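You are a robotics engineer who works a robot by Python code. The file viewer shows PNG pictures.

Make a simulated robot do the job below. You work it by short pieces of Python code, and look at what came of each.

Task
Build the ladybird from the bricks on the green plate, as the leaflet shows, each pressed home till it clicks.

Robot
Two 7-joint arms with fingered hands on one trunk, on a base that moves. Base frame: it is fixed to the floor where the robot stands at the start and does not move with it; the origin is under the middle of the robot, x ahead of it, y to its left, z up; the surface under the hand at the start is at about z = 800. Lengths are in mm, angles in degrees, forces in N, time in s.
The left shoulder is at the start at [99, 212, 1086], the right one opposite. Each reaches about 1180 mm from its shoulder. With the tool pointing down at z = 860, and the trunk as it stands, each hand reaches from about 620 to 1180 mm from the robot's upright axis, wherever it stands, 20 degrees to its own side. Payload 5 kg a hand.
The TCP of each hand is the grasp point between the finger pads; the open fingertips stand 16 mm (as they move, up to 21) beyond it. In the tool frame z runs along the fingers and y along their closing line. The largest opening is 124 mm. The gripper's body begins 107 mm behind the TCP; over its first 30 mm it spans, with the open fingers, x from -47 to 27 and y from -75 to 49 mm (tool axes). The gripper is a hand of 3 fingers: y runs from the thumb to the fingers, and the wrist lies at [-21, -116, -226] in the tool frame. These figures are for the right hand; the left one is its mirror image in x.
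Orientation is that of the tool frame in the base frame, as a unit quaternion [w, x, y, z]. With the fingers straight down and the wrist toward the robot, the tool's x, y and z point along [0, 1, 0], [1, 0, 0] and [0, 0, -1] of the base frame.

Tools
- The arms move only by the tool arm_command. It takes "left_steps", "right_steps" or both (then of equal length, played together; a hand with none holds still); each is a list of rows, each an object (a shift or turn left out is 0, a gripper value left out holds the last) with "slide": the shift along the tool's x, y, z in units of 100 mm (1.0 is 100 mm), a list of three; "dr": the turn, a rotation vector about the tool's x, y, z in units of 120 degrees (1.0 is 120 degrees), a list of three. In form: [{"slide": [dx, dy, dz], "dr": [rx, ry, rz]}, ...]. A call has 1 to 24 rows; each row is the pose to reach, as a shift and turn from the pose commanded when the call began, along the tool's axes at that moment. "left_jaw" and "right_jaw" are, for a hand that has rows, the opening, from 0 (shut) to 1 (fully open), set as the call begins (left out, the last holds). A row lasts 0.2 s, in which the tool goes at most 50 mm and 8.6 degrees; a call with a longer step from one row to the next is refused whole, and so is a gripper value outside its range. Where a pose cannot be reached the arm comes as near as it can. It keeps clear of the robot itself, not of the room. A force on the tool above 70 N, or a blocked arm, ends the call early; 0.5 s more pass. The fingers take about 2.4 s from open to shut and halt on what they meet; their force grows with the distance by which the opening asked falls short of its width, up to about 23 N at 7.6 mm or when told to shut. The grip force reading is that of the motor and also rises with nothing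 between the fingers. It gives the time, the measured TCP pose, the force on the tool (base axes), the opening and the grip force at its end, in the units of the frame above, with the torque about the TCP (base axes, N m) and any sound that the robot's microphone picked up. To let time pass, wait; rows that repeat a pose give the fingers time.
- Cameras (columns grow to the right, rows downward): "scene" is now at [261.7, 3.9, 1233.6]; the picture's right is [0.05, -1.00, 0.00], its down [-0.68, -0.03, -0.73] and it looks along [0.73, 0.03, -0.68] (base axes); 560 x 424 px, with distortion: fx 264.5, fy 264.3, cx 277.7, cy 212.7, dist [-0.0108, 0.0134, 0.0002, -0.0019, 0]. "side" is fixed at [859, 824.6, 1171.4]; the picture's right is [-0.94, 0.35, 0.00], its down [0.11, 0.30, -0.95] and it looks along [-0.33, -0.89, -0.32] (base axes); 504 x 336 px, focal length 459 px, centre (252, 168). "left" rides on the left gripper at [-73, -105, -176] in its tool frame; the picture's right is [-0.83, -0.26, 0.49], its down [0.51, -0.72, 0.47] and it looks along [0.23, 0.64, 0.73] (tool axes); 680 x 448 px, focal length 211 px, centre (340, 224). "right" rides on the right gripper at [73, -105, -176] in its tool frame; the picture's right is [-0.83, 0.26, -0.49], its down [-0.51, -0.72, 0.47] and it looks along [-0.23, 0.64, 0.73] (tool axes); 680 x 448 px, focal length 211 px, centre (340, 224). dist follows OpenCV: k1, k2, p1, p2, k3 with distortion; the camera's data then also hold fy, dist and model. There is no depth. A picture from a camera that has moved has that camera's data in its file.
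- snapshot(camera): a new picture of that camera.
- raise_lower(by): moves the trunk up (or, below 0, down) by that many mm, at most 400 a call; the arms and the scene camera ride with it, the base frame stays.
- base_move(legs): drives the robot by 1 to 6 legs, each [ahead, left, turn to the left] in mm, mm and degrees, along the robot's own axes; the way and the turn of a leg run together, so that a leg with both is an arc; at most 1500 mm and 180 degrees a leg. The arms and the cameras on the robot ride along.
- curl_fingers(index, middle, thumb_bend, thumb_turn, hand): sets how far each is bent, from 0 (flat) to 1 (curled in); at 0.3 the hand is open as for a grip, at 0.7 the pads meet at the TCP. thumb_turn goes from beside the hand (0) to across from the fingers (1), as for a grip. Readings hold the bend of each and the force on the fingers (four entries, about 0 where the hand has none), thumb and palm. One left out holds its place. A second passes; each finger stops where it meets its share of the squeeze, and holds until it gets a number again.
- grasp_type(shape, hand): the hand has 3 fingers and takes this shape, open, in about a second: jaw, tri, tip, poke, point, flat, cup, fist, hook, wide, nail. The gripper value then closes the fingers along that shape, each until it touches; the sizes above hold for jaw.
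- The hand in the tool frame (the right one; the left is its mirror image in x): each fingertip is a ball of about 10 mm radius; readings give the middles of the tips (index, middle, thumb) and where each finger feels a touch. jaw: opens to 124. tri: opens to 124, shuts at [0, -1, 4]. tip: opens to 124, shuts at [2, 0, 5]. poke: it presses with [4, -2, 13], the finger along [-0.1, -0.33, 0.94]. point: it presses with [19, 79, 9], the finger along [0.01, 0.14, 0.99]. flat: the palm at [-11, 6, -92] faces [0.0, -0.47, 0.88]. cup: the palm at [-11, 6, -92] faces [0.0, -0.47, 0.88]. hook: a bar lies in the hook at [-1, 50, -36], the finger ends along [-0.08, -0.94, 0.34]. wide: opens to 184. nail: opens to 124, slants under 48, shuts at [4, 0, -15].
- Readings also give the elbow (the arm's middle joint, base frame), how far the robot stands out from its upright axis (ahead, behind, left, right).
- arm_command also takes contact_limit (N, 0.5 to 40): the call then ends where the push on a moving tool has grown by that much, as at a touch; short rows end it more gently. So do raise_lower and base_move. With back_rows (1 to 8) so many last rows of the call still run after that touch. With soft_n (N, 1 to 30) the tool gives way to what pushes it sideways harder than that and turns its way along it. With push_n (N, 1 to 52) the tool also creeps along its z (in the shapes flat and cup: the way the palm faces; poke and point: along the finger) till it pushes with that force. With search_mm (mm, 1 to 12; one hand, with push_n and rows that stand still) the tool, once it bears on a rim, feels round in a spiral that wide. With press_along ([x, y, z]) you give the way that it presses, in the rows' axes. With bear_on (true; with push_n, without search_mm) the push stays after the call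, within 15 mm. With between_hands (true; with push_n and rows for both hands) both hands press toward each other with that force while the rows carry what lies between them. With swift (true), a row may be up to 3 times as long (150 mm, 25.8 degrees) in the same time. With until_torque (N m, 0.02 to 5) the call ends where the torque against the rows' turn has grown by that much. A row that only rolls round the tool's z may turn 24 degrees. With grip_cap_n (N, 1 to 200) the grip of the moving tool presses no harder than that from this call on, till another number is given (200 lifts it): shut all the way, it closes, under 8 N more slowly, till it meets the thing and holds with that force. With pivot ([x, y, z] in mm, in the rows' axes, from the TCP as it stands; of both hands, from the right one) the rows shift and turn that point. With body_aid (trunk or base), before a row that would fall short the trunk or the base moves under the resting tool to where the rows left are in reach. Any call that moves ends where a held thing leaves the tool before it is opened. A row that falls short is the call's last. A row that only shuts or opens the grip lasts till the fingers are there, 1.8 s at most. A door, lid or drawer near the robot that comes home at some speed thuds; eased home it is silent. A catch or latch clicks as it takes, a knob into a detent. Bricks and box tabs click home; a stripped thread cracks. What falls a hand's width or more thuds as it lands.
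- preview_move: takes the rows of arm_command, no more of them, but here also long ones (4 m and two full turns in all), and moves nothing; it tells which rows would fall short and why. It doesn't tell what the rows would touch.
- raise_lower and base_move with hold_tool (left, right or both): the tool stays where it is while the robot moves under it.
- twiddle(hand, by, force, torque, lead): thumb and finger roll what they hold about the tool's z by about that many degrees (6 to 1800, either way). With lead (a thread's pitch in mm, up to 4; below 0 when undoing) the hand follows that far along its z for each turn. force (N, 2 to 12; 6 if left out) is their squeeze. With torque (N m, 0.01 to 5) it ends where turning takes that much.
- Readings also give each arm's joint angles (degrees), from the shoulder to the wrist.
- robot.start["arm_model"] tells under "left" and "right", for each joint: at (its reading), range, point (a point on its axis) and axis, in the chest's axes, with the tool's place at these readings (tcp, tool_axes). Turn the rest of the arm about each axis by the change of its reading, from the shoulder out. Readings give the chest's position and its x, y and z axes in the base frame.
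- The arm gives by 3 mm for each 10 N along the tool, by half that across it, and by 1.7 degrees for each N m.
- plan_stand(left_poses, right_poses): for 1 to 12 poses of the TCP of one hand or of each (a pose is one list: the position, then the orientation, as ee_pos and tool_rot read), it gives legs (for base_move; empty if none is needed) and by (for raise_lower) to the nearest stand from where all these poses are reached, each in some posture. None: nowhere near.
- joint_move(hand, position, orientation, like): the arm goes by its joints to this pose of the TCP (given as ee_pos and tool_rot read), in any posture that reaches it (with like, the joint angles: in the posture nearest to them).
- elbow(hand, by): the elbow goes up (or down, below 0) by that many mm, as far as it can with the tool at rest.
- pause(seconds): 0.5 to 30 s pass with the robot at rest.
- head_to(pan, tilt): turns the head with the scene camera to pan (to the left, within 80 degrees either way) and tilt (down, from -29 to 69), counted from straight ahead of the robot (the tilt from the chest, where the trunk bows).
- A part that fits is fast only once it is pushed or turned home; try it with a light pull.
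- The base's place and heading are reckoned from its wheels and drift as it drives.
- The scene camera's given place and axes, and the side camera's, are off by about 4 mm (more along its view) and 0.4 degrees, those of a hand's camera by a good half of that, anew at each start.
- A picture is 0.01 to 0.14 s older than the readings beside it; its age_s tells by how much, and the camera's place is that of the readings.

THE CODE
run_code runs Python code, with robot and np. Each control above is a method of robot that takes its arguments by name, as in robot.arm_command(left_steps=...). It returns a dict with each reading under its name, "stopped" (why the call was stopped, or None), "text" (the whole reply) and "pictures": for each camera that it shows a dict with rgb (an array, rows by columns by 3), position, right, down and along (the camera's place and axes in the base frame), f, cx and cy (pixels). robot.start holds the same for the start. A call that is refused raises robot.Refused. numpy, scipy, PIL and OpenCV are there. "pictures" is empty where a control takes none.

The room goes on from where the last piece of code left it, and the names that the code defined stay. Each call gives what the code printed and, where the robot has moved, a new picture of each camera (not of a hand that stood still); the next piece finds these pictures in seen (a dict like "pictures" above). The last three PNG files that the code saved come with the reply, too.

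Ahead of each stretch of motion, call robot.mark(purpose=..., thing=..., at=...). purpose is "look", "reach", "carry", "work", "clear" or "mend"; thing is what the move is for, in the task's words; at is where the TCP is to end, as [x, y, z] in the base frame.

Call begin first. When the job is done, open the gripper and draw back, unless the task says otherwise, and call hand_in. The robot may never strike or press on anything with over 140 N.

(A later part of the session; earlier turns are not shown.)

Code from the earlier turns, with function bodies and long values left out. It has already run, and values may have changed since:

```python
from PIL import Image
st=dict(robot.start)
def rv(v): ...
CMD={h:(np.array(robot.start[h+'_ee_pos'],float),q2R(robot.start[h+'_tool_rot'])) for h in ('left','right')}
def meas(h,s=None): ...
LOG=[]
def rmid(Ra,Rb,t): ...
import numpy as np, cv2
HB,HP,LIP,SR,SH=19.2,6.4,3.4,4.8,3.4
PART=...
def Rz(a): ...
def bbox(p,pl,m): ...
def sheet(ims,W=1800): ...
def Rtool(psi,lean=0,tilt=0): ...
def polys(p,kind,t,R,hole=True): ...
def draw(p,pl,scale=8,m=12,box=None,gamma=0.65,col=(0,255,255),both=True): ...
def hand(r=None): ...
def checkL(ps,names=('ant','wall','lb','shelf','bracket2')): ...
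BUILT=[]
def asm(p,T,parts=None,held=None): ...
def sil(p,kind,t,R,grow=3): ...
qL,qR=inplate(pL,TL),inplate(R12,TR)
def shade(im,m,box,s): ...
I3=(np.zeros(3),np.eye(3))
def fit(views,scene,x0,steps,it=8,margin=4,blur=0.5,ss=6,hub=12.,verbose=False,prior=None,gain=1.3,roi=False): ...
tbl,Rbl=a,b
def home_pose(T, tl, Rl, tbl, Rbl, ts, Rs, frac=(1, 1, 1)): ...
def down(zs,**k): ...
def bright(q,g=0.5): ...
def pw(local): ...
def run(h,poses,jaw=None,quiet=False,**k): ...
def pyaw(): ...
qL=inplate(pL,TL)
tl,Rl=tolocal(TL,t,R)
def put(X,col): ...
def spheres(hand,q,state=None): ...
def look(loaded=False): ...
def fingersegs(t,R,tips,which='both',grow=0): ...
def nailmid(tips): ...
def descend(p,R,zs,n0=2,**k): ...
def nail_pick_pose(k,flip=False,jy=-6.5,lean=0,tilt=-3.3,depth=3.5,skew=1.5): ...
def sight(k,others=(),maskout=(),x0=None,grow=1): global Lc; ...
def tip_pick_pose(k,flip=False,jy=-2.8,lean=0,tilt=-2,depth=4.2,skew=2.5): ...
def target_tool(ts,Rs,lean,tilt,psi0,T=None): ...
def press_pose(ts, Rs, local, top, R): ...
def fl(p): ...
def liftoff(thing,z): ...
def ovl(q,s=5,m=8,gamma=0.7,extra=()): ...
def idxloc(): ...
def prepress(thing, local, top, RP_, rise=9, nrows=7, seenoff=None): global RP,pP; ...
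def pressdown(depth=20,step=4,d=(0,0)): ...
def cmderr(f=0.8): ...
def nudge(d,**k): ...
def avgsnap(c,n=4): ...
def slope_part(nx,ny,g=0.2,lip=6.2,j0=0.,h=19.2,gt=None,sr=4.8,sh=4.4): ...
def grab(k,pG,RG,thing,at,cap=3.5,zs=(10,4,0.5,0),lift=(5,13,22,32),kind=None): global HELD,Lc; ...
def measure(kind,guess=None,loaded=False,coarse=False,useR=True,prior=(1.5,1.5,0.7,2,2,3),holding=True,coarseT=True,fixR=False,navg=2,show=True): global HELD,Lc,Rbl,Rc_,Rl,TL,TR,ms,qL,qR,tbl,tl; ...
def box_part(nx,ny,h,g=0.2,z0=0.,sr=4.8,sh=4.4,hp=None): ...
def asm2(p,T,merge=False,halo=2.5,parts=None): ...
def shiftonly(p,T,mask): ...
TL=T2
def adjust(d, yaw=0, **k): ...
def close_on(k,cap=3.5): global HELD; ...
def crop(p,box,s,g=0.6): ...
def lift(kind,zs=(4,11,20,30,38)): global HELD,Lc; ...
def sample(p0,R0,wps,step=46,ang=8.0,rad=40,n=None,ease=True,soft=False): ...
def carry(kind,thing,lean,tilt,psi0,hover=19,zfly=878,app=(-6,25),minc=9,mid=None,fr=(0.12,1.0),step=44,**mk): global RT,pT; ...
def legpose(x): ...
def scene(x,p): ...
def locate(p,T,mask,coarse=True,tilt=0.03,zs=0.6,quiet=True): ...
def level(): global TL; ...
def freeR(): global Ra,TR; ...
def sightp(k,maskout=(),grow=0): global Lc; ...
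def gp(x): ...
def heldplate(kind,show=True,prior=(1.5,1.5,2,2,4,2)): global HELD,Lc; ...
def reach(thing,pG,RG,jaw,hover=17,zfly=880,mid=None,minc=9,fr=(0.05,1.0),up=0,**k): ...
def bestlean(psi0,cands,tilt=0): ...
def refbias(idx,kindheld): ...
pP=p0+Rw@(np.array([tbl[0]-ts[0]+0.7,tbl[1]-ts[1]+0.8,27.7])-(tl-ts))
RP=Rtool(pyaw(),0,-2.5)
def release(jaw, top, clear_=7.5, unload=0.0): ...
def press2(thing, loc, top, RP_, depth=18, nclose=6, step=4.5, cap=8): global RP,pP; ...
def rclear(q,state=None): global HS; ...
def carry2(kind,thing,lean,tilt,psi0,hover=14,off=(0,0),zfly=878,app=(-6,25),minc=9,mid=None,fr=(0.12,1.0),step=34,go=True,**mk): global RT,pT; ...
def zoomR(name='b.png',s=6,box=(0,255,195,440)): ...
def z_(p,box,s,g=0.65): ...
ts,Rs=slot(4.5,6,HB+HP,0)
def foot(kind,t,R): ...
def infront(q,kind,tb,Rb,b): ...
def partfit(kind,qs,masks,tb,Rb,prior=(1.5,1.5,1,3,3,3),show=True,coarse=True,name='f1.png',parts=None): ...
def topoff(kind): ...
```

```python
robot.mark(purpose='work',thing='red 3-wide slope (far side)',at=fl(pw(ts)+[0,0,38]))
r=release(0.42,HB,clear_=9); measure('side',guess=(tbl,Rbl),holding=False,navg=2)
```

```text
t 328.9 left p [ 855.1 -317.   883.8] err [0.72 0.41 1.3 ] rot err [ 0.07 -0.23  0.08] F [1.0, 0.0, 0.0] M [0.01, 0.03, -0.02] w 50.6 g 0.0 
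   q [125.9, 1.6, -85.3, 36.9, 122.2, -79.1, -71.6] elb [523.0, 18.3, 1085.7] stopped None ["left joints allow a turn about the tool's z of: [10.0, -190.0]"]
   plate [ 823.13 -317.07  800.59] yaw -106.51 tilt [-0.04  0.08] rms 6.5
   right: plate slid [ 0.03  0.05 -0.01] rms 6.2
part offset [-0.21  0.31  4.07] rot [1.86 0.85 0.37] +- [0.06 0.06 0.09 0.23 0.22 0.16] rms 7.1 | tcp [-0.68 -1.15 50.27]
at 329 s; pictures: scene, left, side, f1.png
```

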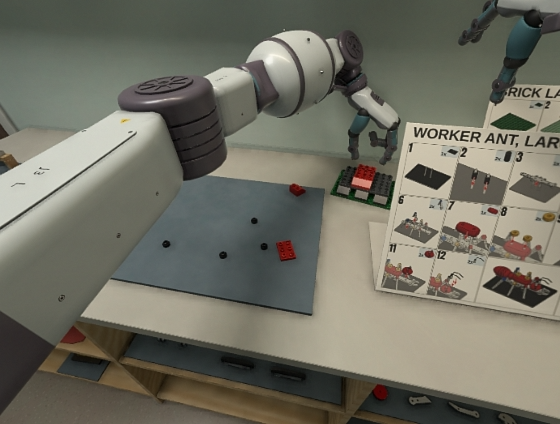

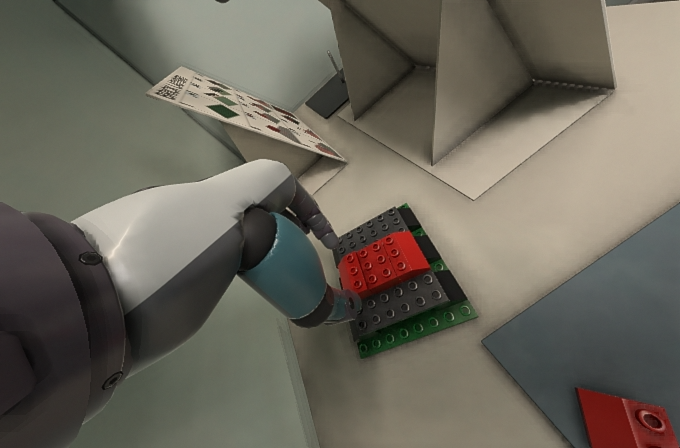

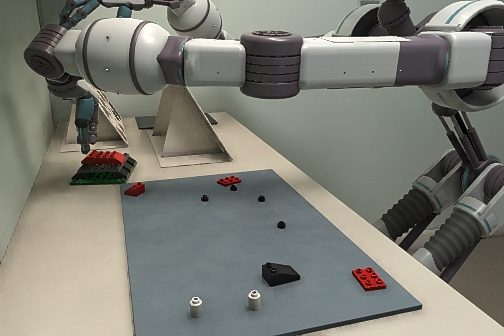

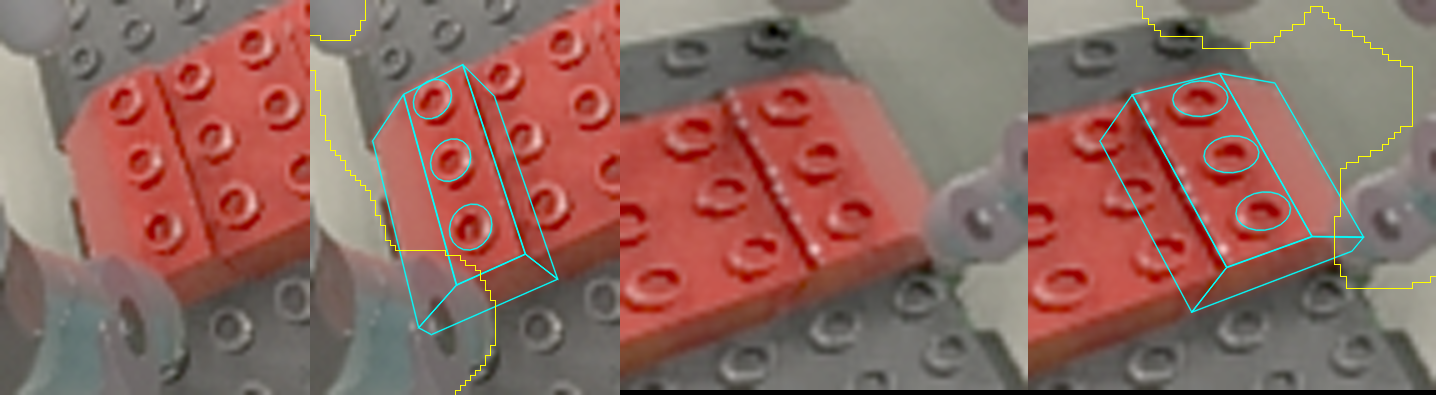

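```python
def press3(thing,loc,top,RP_,depth=19,step=4.5,cap=8,above=7,n1=7):
    global pP,RP
    RP=RP_; p0,R0=CMD['left']; err=(TL[0]+TL[1]@tl)-p0; ez=meas('left')[0][2]-p0[2]; err[2]=0
    pP=pw(ts+Rs@np.array([loc[0],loc[1],0]))-err; pP[2]=800+ts[2]+3.4+top+18.5
    z1=min(p0[2],pP[2]+above-min(ez,0))
    ps=[(np.r_[p0[:2]+(pP-p0)[:2]*min(1,(i+1)/(n1-2)),p0[2]+(z1-p0[2])*(i+1)/n1],rmid(R0,RP,min(1,(i+1)/(n1-2)))) for i in range(n1)]
    n=int(np.ceil((z1-pP[2]+depth)/step)); ps2=[(np.r_[pP[:2],z1-(z1-pP[2]+depth)*(i+1)/n],RP) for i in range(n)]
    if checkL(ps+ps2)<8: print('NOT RUN'); return None
    robot.mark(purpose='work',thing=thing,at=fl(pP-[0,0,4]))
    r=run('left',ps,jaw=0.0,grip_cap_n=cap,quiet=True); hand(r); print('  index at',idxloc())
    if r['stopped'] or r['left_fingertips'][0][1]-r['left_fingertips'][2][1]>21: print('NOT SHUT'); return r
    r=run('left',ps2); hand(r); print('  index at',idxloc()); return r
r=press3('red 3-wide slope (far side)',(-3.5,-4.3),HB,Rtool(pyaw(),0,-2)); measure('side',guess=(np.array(ts)+[0,0,1],Rs),holding=False,prior=(1.5,1.5,3,3,3,2))
```

```text
13 rows {'ant': (101, 15), 'lb': (166, 5), 'wall': (29, 10), 'shelf': (199, 14), 'bracket2': (140, 14)} right arm 138 elbow z 1071 q [124.   2. -85.  36. 122. -79. -75.] ikerr 0.0
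  tips [-3.7, 5.2, 4.6] [-0.4, -14.7, 3.9] touch None ff [0.1, 0.0, 0.0, 0.0, 0.1, 0.1] meanF None
  index at [ 3.08 -8.64 42.44]
t 332.4 left p [ 851.7 -311.8  872.1] err [-0.53  2.12 18.  ] rot err [ 0.75 -0.63  0.31] F [1.0, 5.4, 34.5] M [0.64, -0.08, -0.01] w 0.0 g 7.6 
   q [125.2, 1.5, -86.2, 36.3, 122.8, -79.5, -74.2] elb [524.0, 20.3, 1079.2] stopped None ["left joints allow a turn about the tool's z of: [10.0, -190.0]"]
  tips [-3.2, 3.9, 5.6] [0.8, -11.3, 2.5] touch [None, None, [-3.4, -13.9, 13.6]] ff [0.0, 0.0, 0.0, 0.0, 40.6, 0.0] meanF None
  index at [-1.08 -9.17 33.95]
   plate [ 823.15 -316.87  800.22] yaw -106.53 tilt [0.04 0.09] rms 6.4
   right: plate slid [ 0.8  -0.73  0.07] rms 5.9
part offset [ 0.11 -0.84  2.69] rot [-0.71 -4.08 -0.29] +- [0.12 0.15 0.21 0.61 0.56 0.29] rms 8.2 | tcp [-4.73 -6.26 39.73]
at 333 s; pictures: scene, right, left, side, f1.png
```

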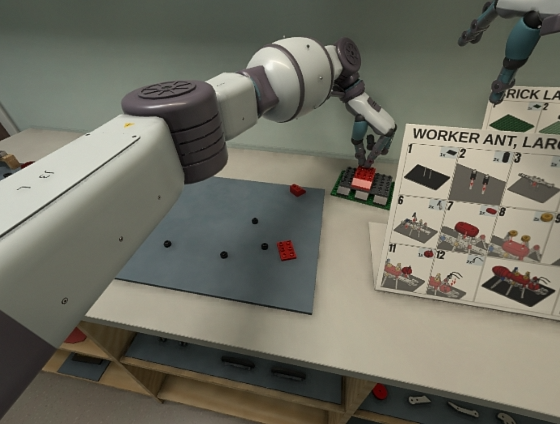

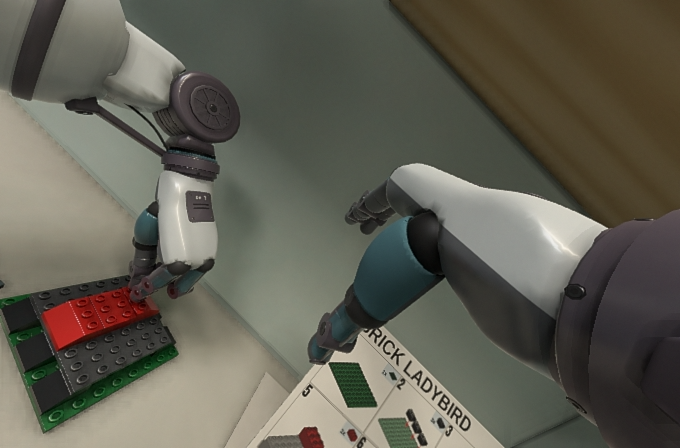

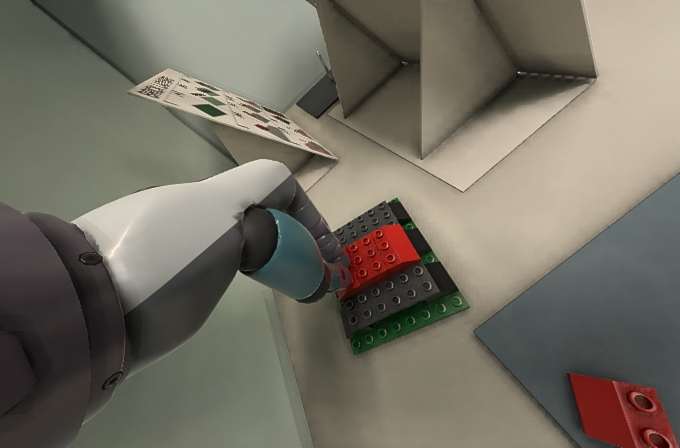

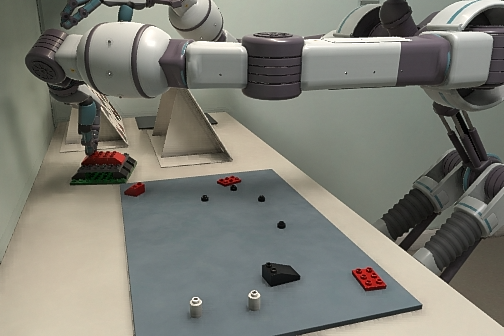

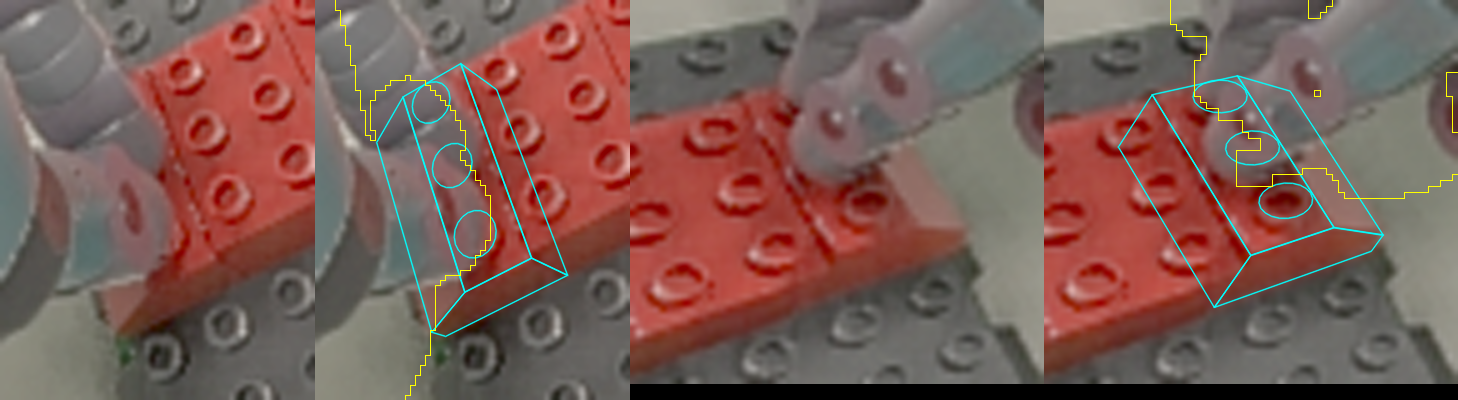

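```python
p0,R0=CMD['left']; c=np.array([0,-6,15.]); ps=[]; Rw=Rz(pyaw())
for a,dz,di in ((1.7,0,0.8),(3.4,-0.5,1.8),(5,-1.2,2.8)):
    R1=R0@rv([np.radians(a),0,0]); ps.append((p0+R0@c-R1@c+Rw@np.array([di,0.4*di,dz]),R1))
r=run('left',ps); hand(r); print(idxloc()); measure('side',guess=(np.array(ts)+[0,0,1],Rs),holding=False,prior=(1.5,1.5,3,3,3,2))
```

```text
t 333.9 left p [ 850.6 -317.   870.9] err [-1.54  1.17 18.53] rot err [ 0.96 -0.64  0.28] F [-1.0, 6.2, 33.3] M [0.63, -0.06, 0.02] w 0.0 g 8.6 
   q [126.5, -0.5, -88.4, 35.4, 120.1, -80.3, -72.5] elb [523.3, 3.8, 1092.4] stopped None ["left joints allow a turn about the tool's z of: [10.0, -190.0]"]
  tips [-3.2, 3.9, 5.6] [-0.3, -13.2, 3.9] touch [[-3.7, 1.0, 8.7], None, [-3.8, -16.6, 16.2]] ff [6.5, 0.0, 0.1, 0.0, 32.6, 0.0] meanF None
[ 3.93 -8.81 32.81]
   plate [ 822.6  -318.28  799.53] yaw -106.51 tilt [-0.    0.14] rms 6.7
   right: plate slid [ 0.16 -0.    0.  ] rms 6.0
part offset [-0.05 -0.44  2.58] rot [ 0.39 -3.47 -0.15] +- [0.1  0.14 0.25 0.61 0.5  0.25] rms 8.2 | tcp [-1.03 -5.42 39.39]
at 334 s; pictures: scene, left, side, f1.png
```

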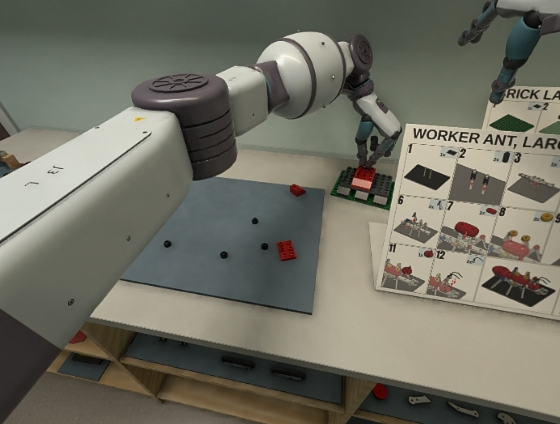

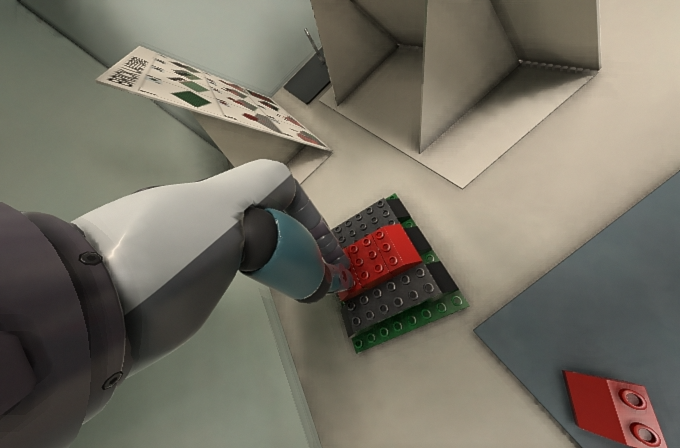

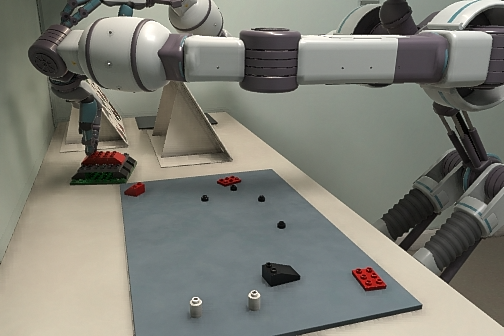

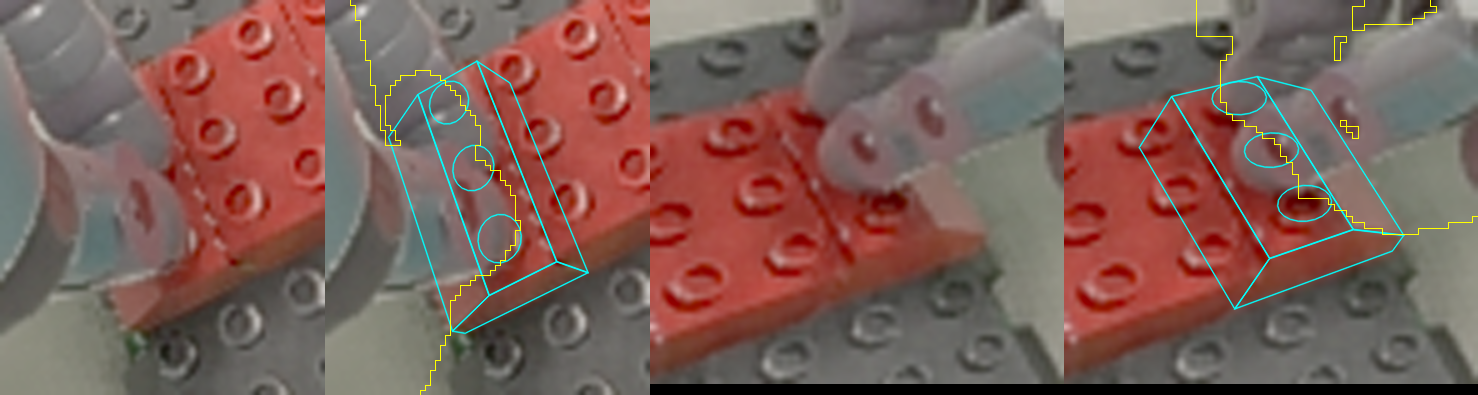

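```python
p0,R0=CMD['left']; Rw=Rz(pyaw()); R1=Rtool(pyaw(),0,-1.5)
c=pP+Rw@np.array([15.0,0,0]); print(pP,c)
robot.mark(purpose='work',thing='red 3-wide slope (far side)',at=fl(c-[0,0,4]))
ps=[(np.r_[p0[:2],862],R0),(np.r_[p0[:2],872],R0),(np.r_[p0[:2]+0.15*(c-p0)[:2],879],rmid(R0,R1,0.2)),(np.r_[p0[:2]+0.7*(c-p0)[:2],881],rmid(R0,R1,0.7)),(np.r_[c[:2],879],R1)]
ps+=[(np.r_[c[:2],z],R1) for z in (876,872,868,863.5,859,854.5)]
checkL(ps); r=run('left',ps); hand(r); print(idxloc()); measure('side',guess=(np.array(ts)+[0,0,1],Rs),holding=False,prior=(1.5,1.5,3,3,3,2))
```

```text
[ 852.23 -313.92  873.1 ] [ 847.97 -328.3   873.1 ]
11 rows {'ant': (97, 15), 'lb': (154, 5), 'wall': (33, 10), 'shelf': (193, 14), 'bracket2': (144, 14)} right arm 129 elbow z 1074 q [124.  -0. -86.  35. 122. -79. -75.] ikerr 0.3
t 336.5 left p [ 847.  -331.1  869.8] err [-0.97 -2.8  15.3 ] rot err [-0.38 -0.16  0.19] F [2.9, -2.2, 27.3] M [-0.12, 0.14, -0.01] w 0.0 g 8.0 
   q [125.7, 0.5, -86.9, 36.3, 124.1, -78.8, -73.7] elb [524.7, 10.7, 1083.1] stopped None ["left joints allow a turn about the tool's z of: [10.0, -190.0]"]
  tips [-4.8, 3.2, 4.6] [0.3, -11.9, 3.4] touch [[-5.4, 3.9, 12.1], None, None] ff [33.2, 0.1, 0.1, 0.0, 0.0, 0.0] meanF None
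[16.87 -9.68 33.71]
   plate [ 823.63 -320.69  799.43] yaw -106.61 tilt [-0.04  0.09] rms 6.6
   right: plate slid [ 2.05  1.73 -0.14] rms 6.0
part offset [0.13 0.07 1.26] rot [ 2.45  0.19 -0.99] +- [0.09 0.14 0.18 0.45 0.38 0.33] rms 7.8 | tcp [11.31 -6.4  38.26]
at 336 s; pictures: scene, left, side, f1.png
```

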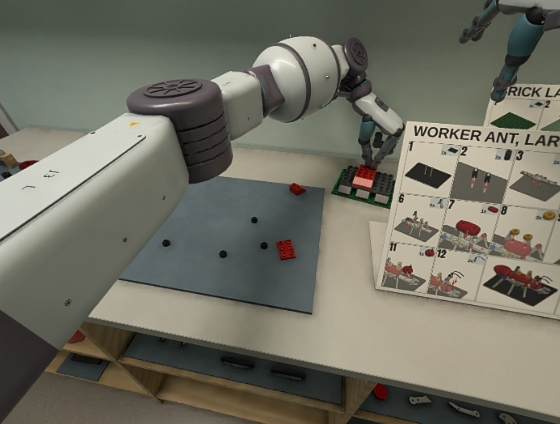

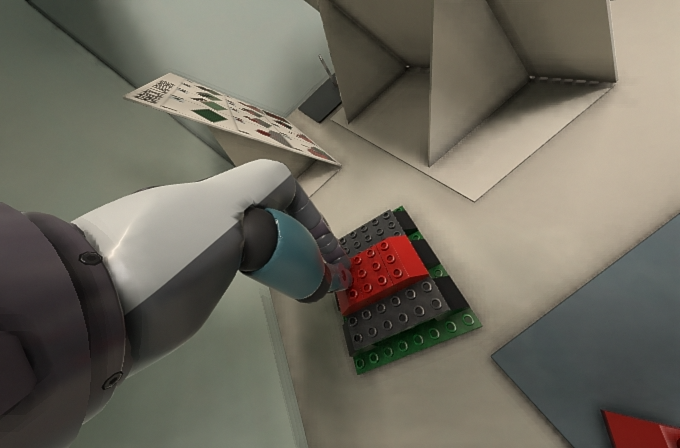

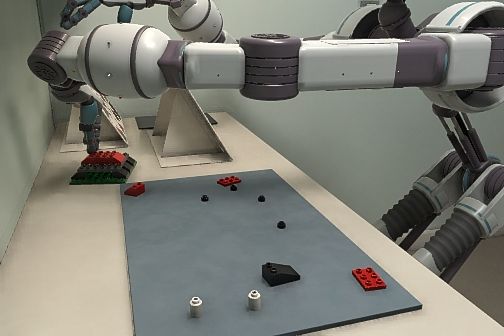

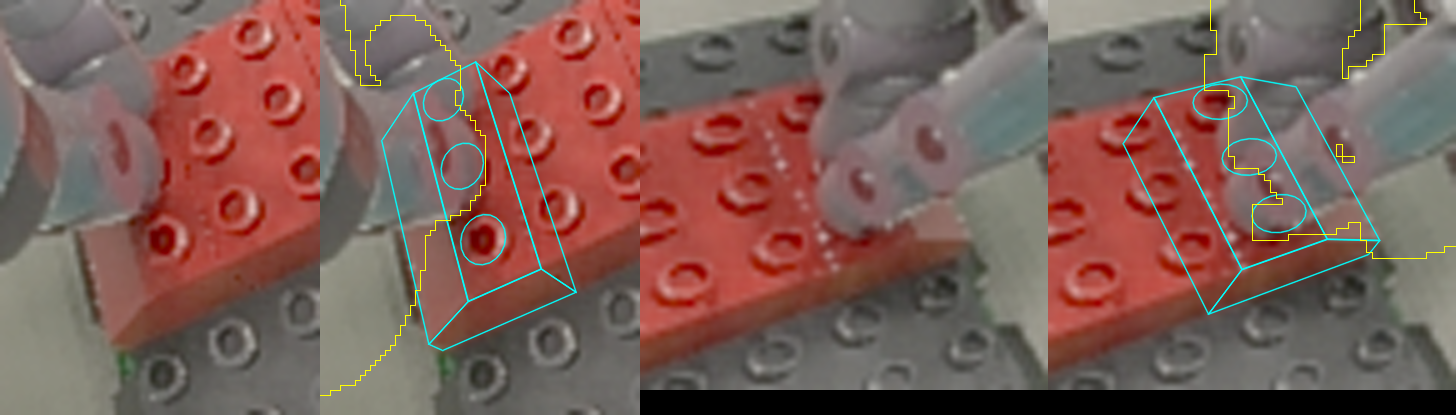

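```python
p0,R0=CMD['left']; Rw=Rz(pyaw())
r=run('left',[(p0+Rw@np.array([-0.5*k,0.5*k,-2.6*k]),R0) for k in (1,2,3)]); hand(r); print(idxloc()); measure('side',guess=(np.array(ts)+[0,0,1],Rs),holding=False,prior=(1.5,1.5,3,3,3,2))
```

```text
t 337.2 left p [ 847.1 -331.1  869.7] err [-2.73 -3.81 23.  ] rot err [-0.51 -0.26  0.19] F [1.3, -3.2, 41.7] M [-0.15, 0.26, 0.02] w 0.0 g 7.8 
   q [125.5, 0.2, -86.5, 35.6, 124.0, -79.0, -74.1] elb [526.3, 12.0, 1081.2] stopped None ["left joints allow a turn about the tool's z of: [10.0, -190.0]"]
  tips [-4.9, 2.2, 4.7] [0.3, -11.9, 3.4] touch [[-5.5, 3.8, 13.4], None, None] ff [44.1, 0.0, 0.1, 0.0, 0.0, 0.1] meanF None
[ 13.74 -11.31  33.58]
   plate [ 823.32 -320.46  799.39] yaw -106.62 tilt [-0.03  0.08] rms 6.5
   right: plate slid [ 0.39  0.67 -0.12] rms 6.1
part offset [-0.01  0.36  0.98] rot [ 3.13  0.64 -0.83] +- [0.1  0.14 0.18 0.44 0.41 0.32] rms 7.5 | tcp [11.3  -6.29 38.03]
at 337 s; pictures: scene, side, f1.png
```

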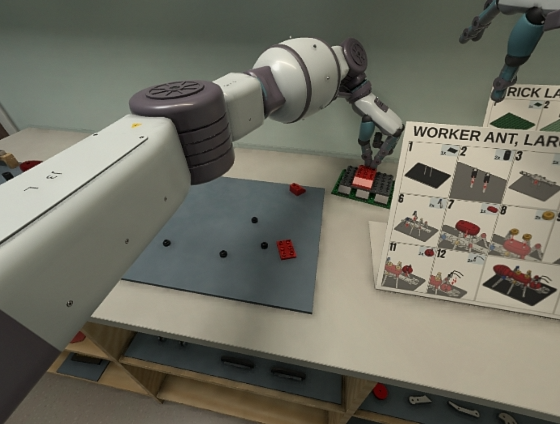

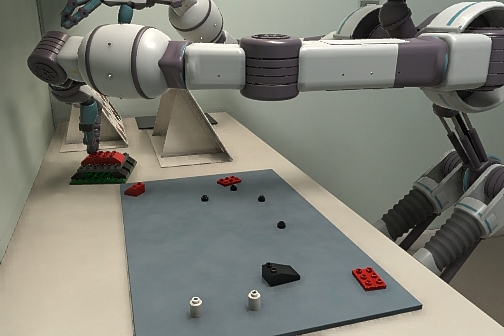

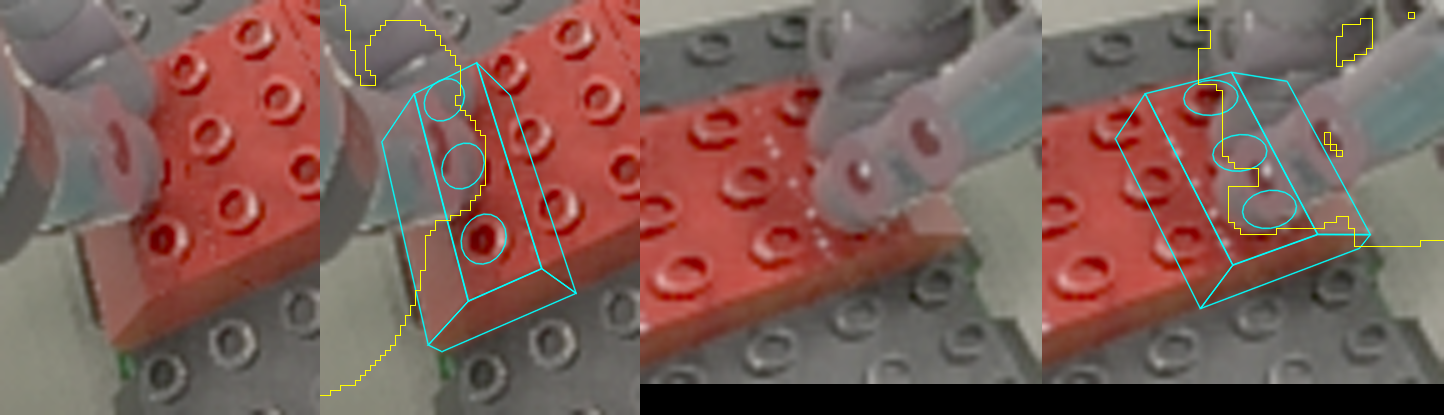

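```python
p0,R0=CMD['left']; Rw=Rz(pyaw())
c=c+Rw@np.array([-0.5,6.5,0]); print(c)
ps=[(np.r_[p0[:2],858],R0),(np.r_[p0[:2],868],R0),(np.r_[p0[:2]+0.3*(c-p0)[:2],876],R0),(np.r_[c[:2],877],R0)]
ps+=[(np.r_[c[:2],z],R0) for z in (874,870,866,861.5,857,852.5)]
checkL(ps); r=run('left',ps); hand(r); print(idxloc()); measure('side',guess=(np.array(ts)+[0,0,1],Rs),holding=False,prior=(1.5,1.5,3,3,3,2))
```

```text
[ 854.34 -329.68  873.1 ]
10 rows {'ant': (99, 15), 'lb': (153, 5), 'wall': (27, 10), 'shelf': (202, 14), 'bracket2': (141, 14)} right arm 133 elbow z 1074 q [125.  -2. -87.  31. 124. -80. -77.] ikerr 0.2
t 339.7 left p [ 853.3 -331.2  869.6] err [-1.04 -1.52 17.1 ] rot err [-0.59 -0.01  0.19] F [1.7, -2.6, 33.9] M [-0.2, 0.3, 0.03] w 0.0 g 7.7 
   q [125.4, -1.6, -86.4, 31.6, 124.3, -80.2, -75.9] elb [521.2, -6.2, 1082.0] stopped None ["left joints allow a turn about the tool's z of: [0.0, -190.0]"]
  tips [-3.7, 2.0, 3.9] [2.1, -11.5, 4.6] touch [[-6.5, 4.7, 11.7], None, None] ff [43.3, 0.0, 0.0, 0.0, 0.0, 0.0] meanF None
[11.96 -3.81 34.34]
   plate [ 823.67 -320.42  799.82] yaw -106.57 tilt [-0.07  0.06] rms 6.6
   right: plate slid [-0.58 -0.86  0.2 ] rms 6.1
part offset [-0.26  0.73  0.86] rot [ 3.57  1.2  -0.01] +- [0.09 0.09 0.14 0.33 0.35 0.25] rms 7.8 | tcp [10.31 -0.16 37.97]
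at 340 s; pictures: scene, left, side, f1.png
```

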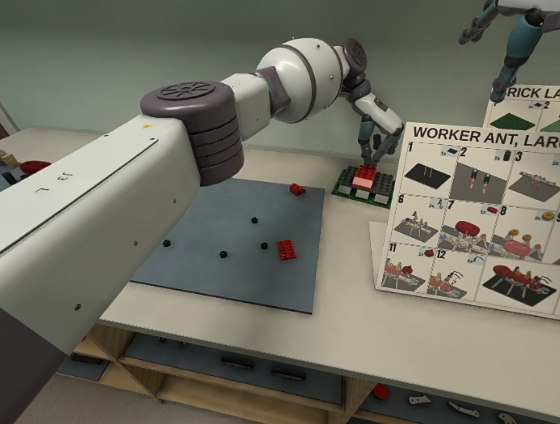

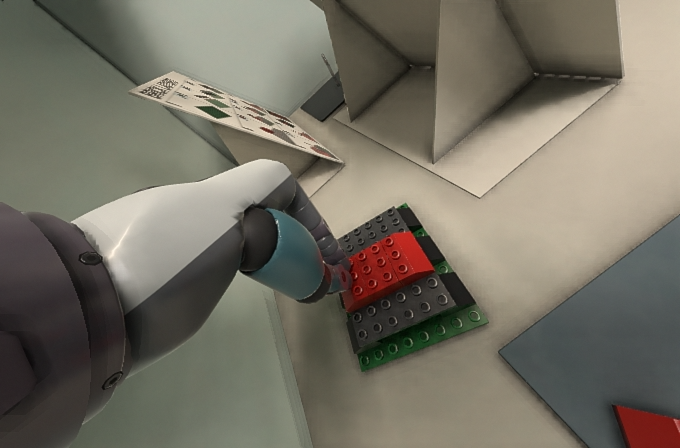

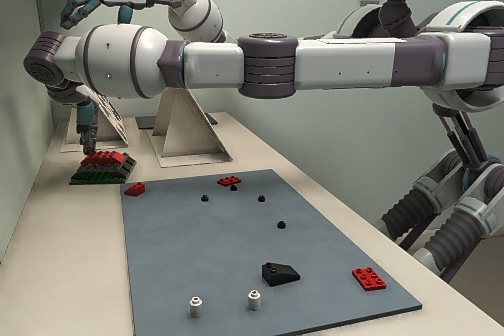

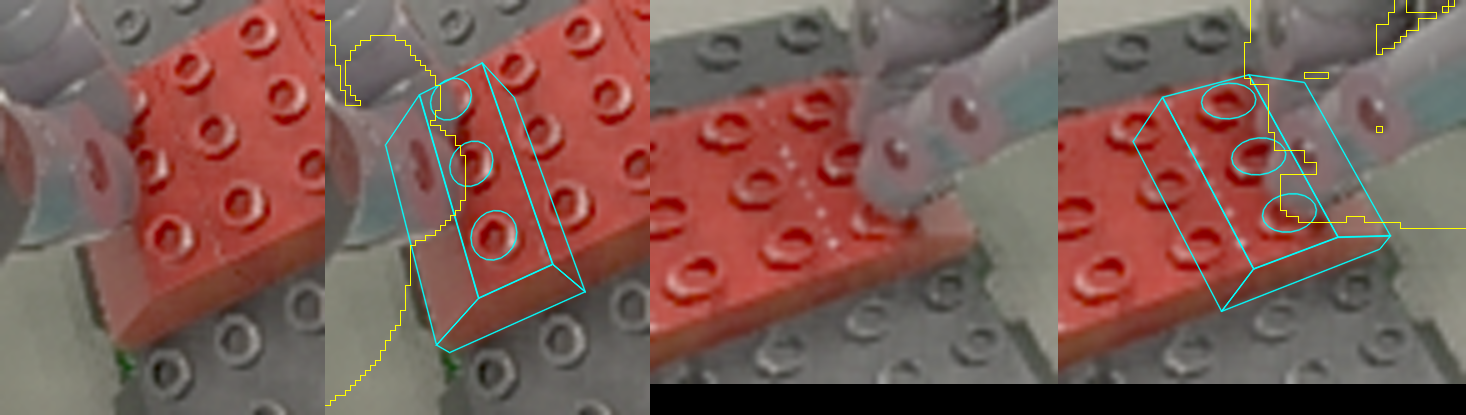

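```python
for r_ in LOG[-14:]:
    print(r_['t'],[l for l in r_['text'].split('\n') if 'heard' in l or 'sound' in l])
La=avgsnap('left',8); Rb_=avgsnap('right',8)
def ov(p,q,box,s,parts):
    a,b,c,d=box; im=z_(p,box,s,0.6); im2=im.copy()
    for kind,t,R in parts:
        for k,u in polys(q,kind,t,R):
            cv2.polylines(im2,[np.round((u-[a,b]+0.5)*s).astype(np.int32)],True,(0,255,255),1,cv2.LINE_AA)
    return im,im2
a1,a2=ov(La,qL,(330,265,430,330),9,[('side',ts,Rs),BUILT[-1],BUILT[-2]])
b1,b2=ov(Rb_,qR,(80,285,180,350),9,[('side',ts,Rs),BUILT[-1],BUILT[-2]])
Image.fromarray(np.vstack([np.hstack([a1,a2]),np.hstack([b1,b2])])).save('a.png')
```

```text
316.9 []
318.4 []
319.8 []
324.7 []
325.4 []
326.5 []
327.9 []
328.9 []
330.7 []
332.4 []
333.9 []
336.5 []
337.2 []
339.7 []
at 340 s; pictures: a.png
```

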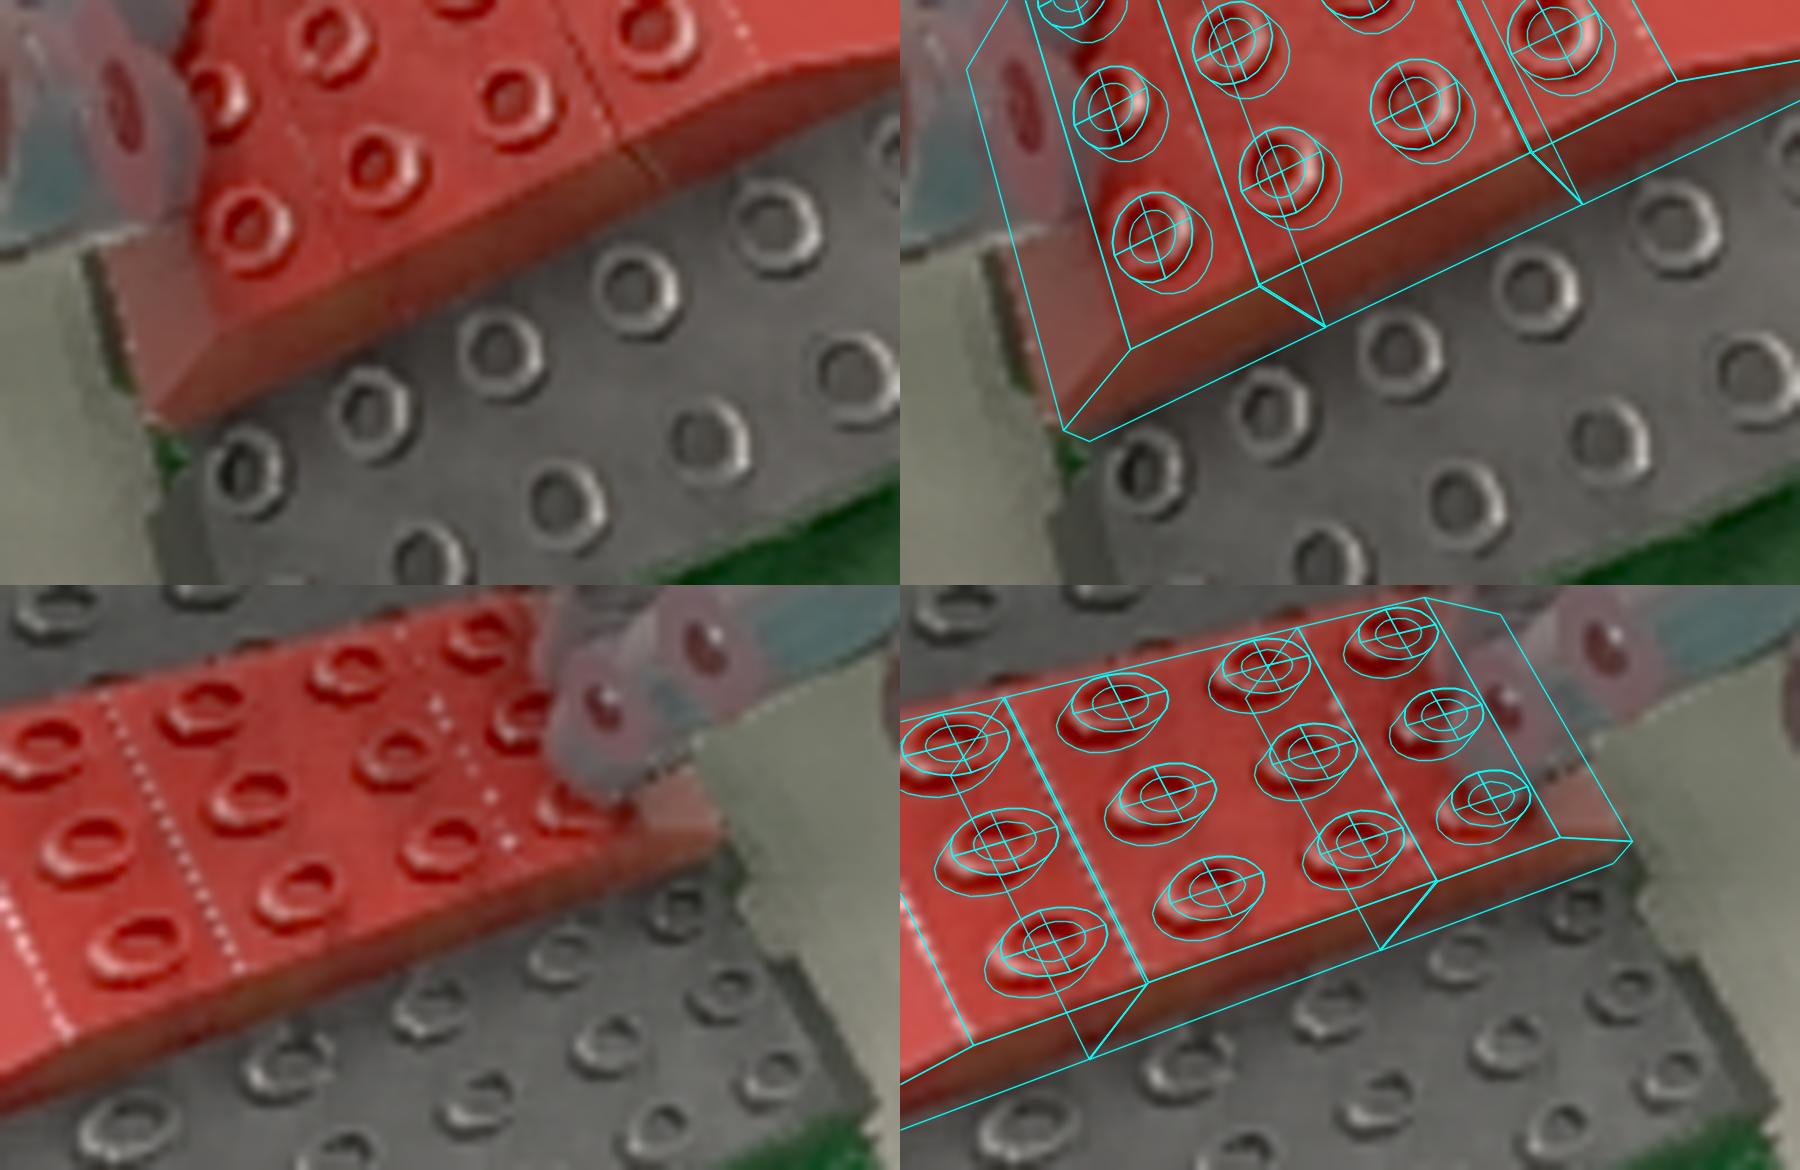

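```python
p0,R0=CMD['left']; Rw=Rz(pyaw()); R1=Rtool(pyaw(),0,-2)
run('left',[(np.r_[p0[:2],z],R0) for z in (862,872,878)],quiet=True)
c2=c+Rw@np.array([12.5,-2.0,0]); robot.mark(purpose='work',thing='red 3-wide slope (far side)',at=fl(np.r_[c2[:2],868]))
p0=CMD['left'][0]
r=run('left',[(np.r_[(p0+(c2-p0)*f)[:2],z],rmid(R0,R1,f)) for f,z in ((0.3,880),(0.7,880),(1,879),(1,876))],jaw=0.19); hand(r)
measure('side',guess=(np.array(ts)+[0,0,1],Rs),holding=False,prior=(1.5,1.5,3,3,3,2))
tips=np.array(st['left_fingertips']); print('index',tl+Rl@tips[0]-ts,'thumb',tl+Rl@tips[2]-ts)
```

```text
t 342.4 left p [ 848.4 -341.5  874.8] err [-0.46 -0.41 -1.2 ] rot err [ 0.22 -0.32  0.13] F [0.5, 0.6, -0.3] M [0.01, 0.0, 0.03] w 23.2 g 0.0 
   q [125.6, -1.1, -85.4, 34.4, 122.7, -79.6, -73.6] elb [521.9, -0.0, 1083.7] stopped None ["left joints allow a turn about the tool's z of: [10.0, -190.0]"]
  tips [-1.9, 20.7, 5.5] [0.2, -22.8, 3.5] touch None ff [0.1, 0.1, 0.1, 0.1, 0.1, 0.1] meanF None
   plate [ 823.37 -319.99  800.06] yaw -106.61 tilt [-0.01  0.12] rms 6.6
   right: plate slid [ 0.    0.24 -0.01] rms 6.0
part offset [0.17 0.7  1.09] rot [ 3.43  0.14 -0.36] +- [0.07 0.07 0.11 0.33 0.27 0.2 ] rms 7.4 | tcp [21.37 -1.89 42.93]
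index [42.23 -3.71 38.04] thumb [-1.32 -1.76 38.76]
at 342 s; pictures: scene, right, left, side, f1.png
```

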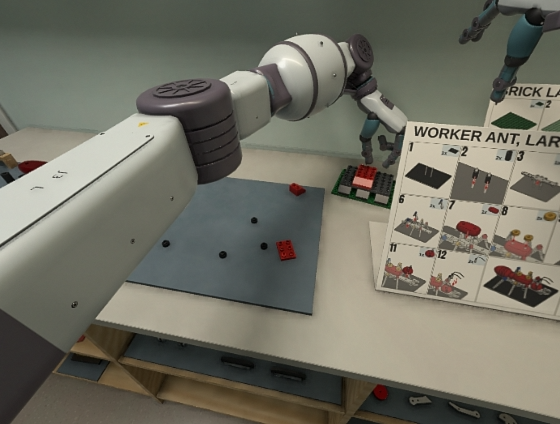

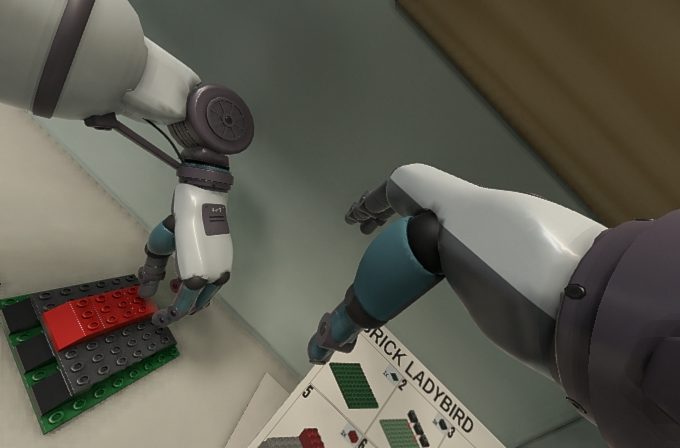

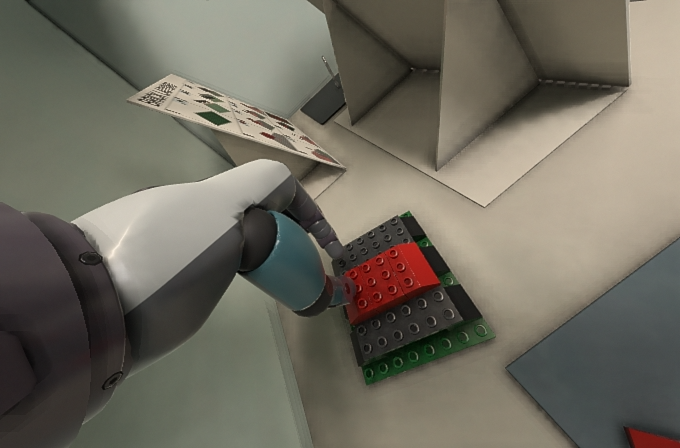

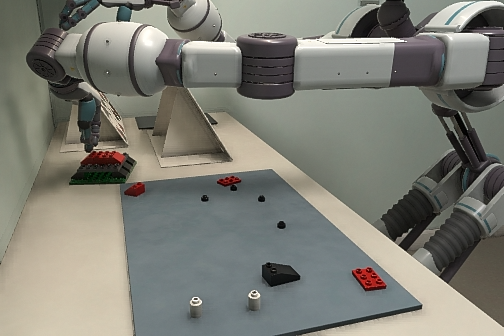

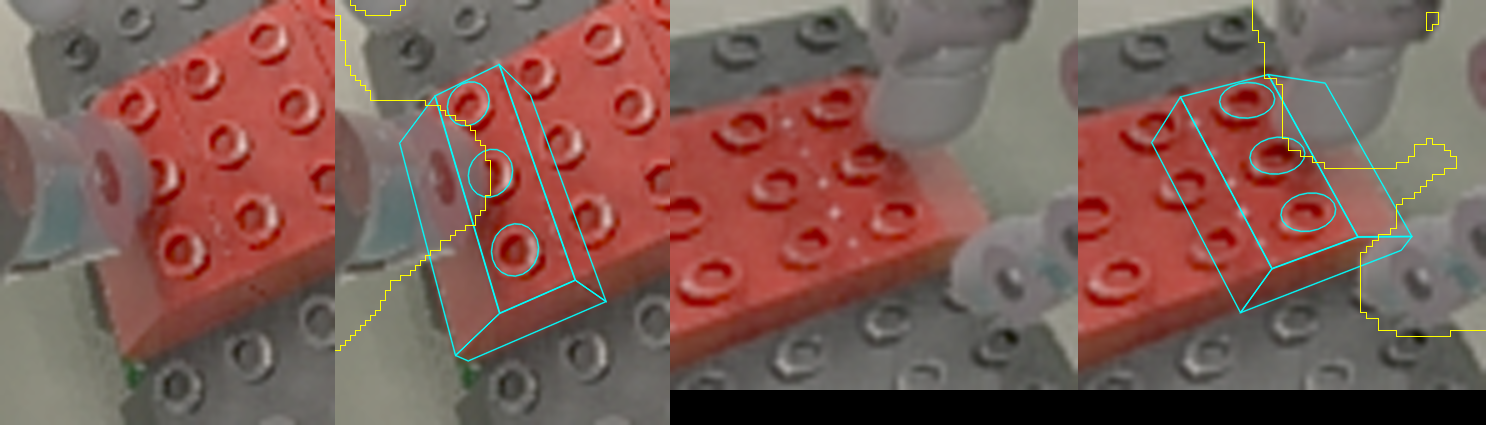

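```python
p0,R0=CMD['left']; c3=p0+Rz(pyaw())@np.array([2.5,-1.6,0])
r=run('left',[(np.r_[c3[:2],z],R0) for z in (874,870,866,861.5,857,853,850)]); hand(r)
measure('side',guess=(np.array(ts)+[0,0,1],Rs),holding=False,prior=(1.5,1.5,3,3,3,2))
tips=np.array(st['left_fingertips']); print('index',tl+Rl@tips[0]-ts,'thumb',tl+Rl@tips[2]-ts)
```

```text
t 344.3 left p [ 844.3 -342.2  871.6] err [-2.31  0.83 21.6 ] rot err [ 1.48 -1.2   0.25] F [2.2, 3.4, 39.6] M [1.08, -0.18, -0.04] w 24.8 g 0.0 
   q [125.7, -1.5, -87.3, 34.3, 122.9, -78.8, -73.6] elb [522.0, -4.5, 1086.1] stopped None ["left joints allow a turn about the tool's z of: [10.0, -190.0]", 'heard: click']
  tips [-1.9, 20.7, 5.5] [1.2, -22.3, 2.9] touch [None, None, [-3.2, -26.0, 15.7]] ff [0.1, 0.1, 0.0, 0.0, 40.2, 0.0] meanF None
   plate [ 822.44 -320.49  799.95] yaw -106.62 tilt [-0.03  0.09] rms 6.6
   right: plate slid [ 0.69  1.45 -0.1 ] rms 5.7
part offset [0.24 0.67 0.59] rot [ 2.25 -0.28 -0.25] +- [0.08 0.09 0.15 0.34 0.33 0.23] rms 7.6 | tcp [22.54 -4.52 39.28]
index [43.27 -6.24 33.83] thumb [ 0.25 -3.4  36.31]
at 344 s; pictures: scene, right, left, side, f1.png
```

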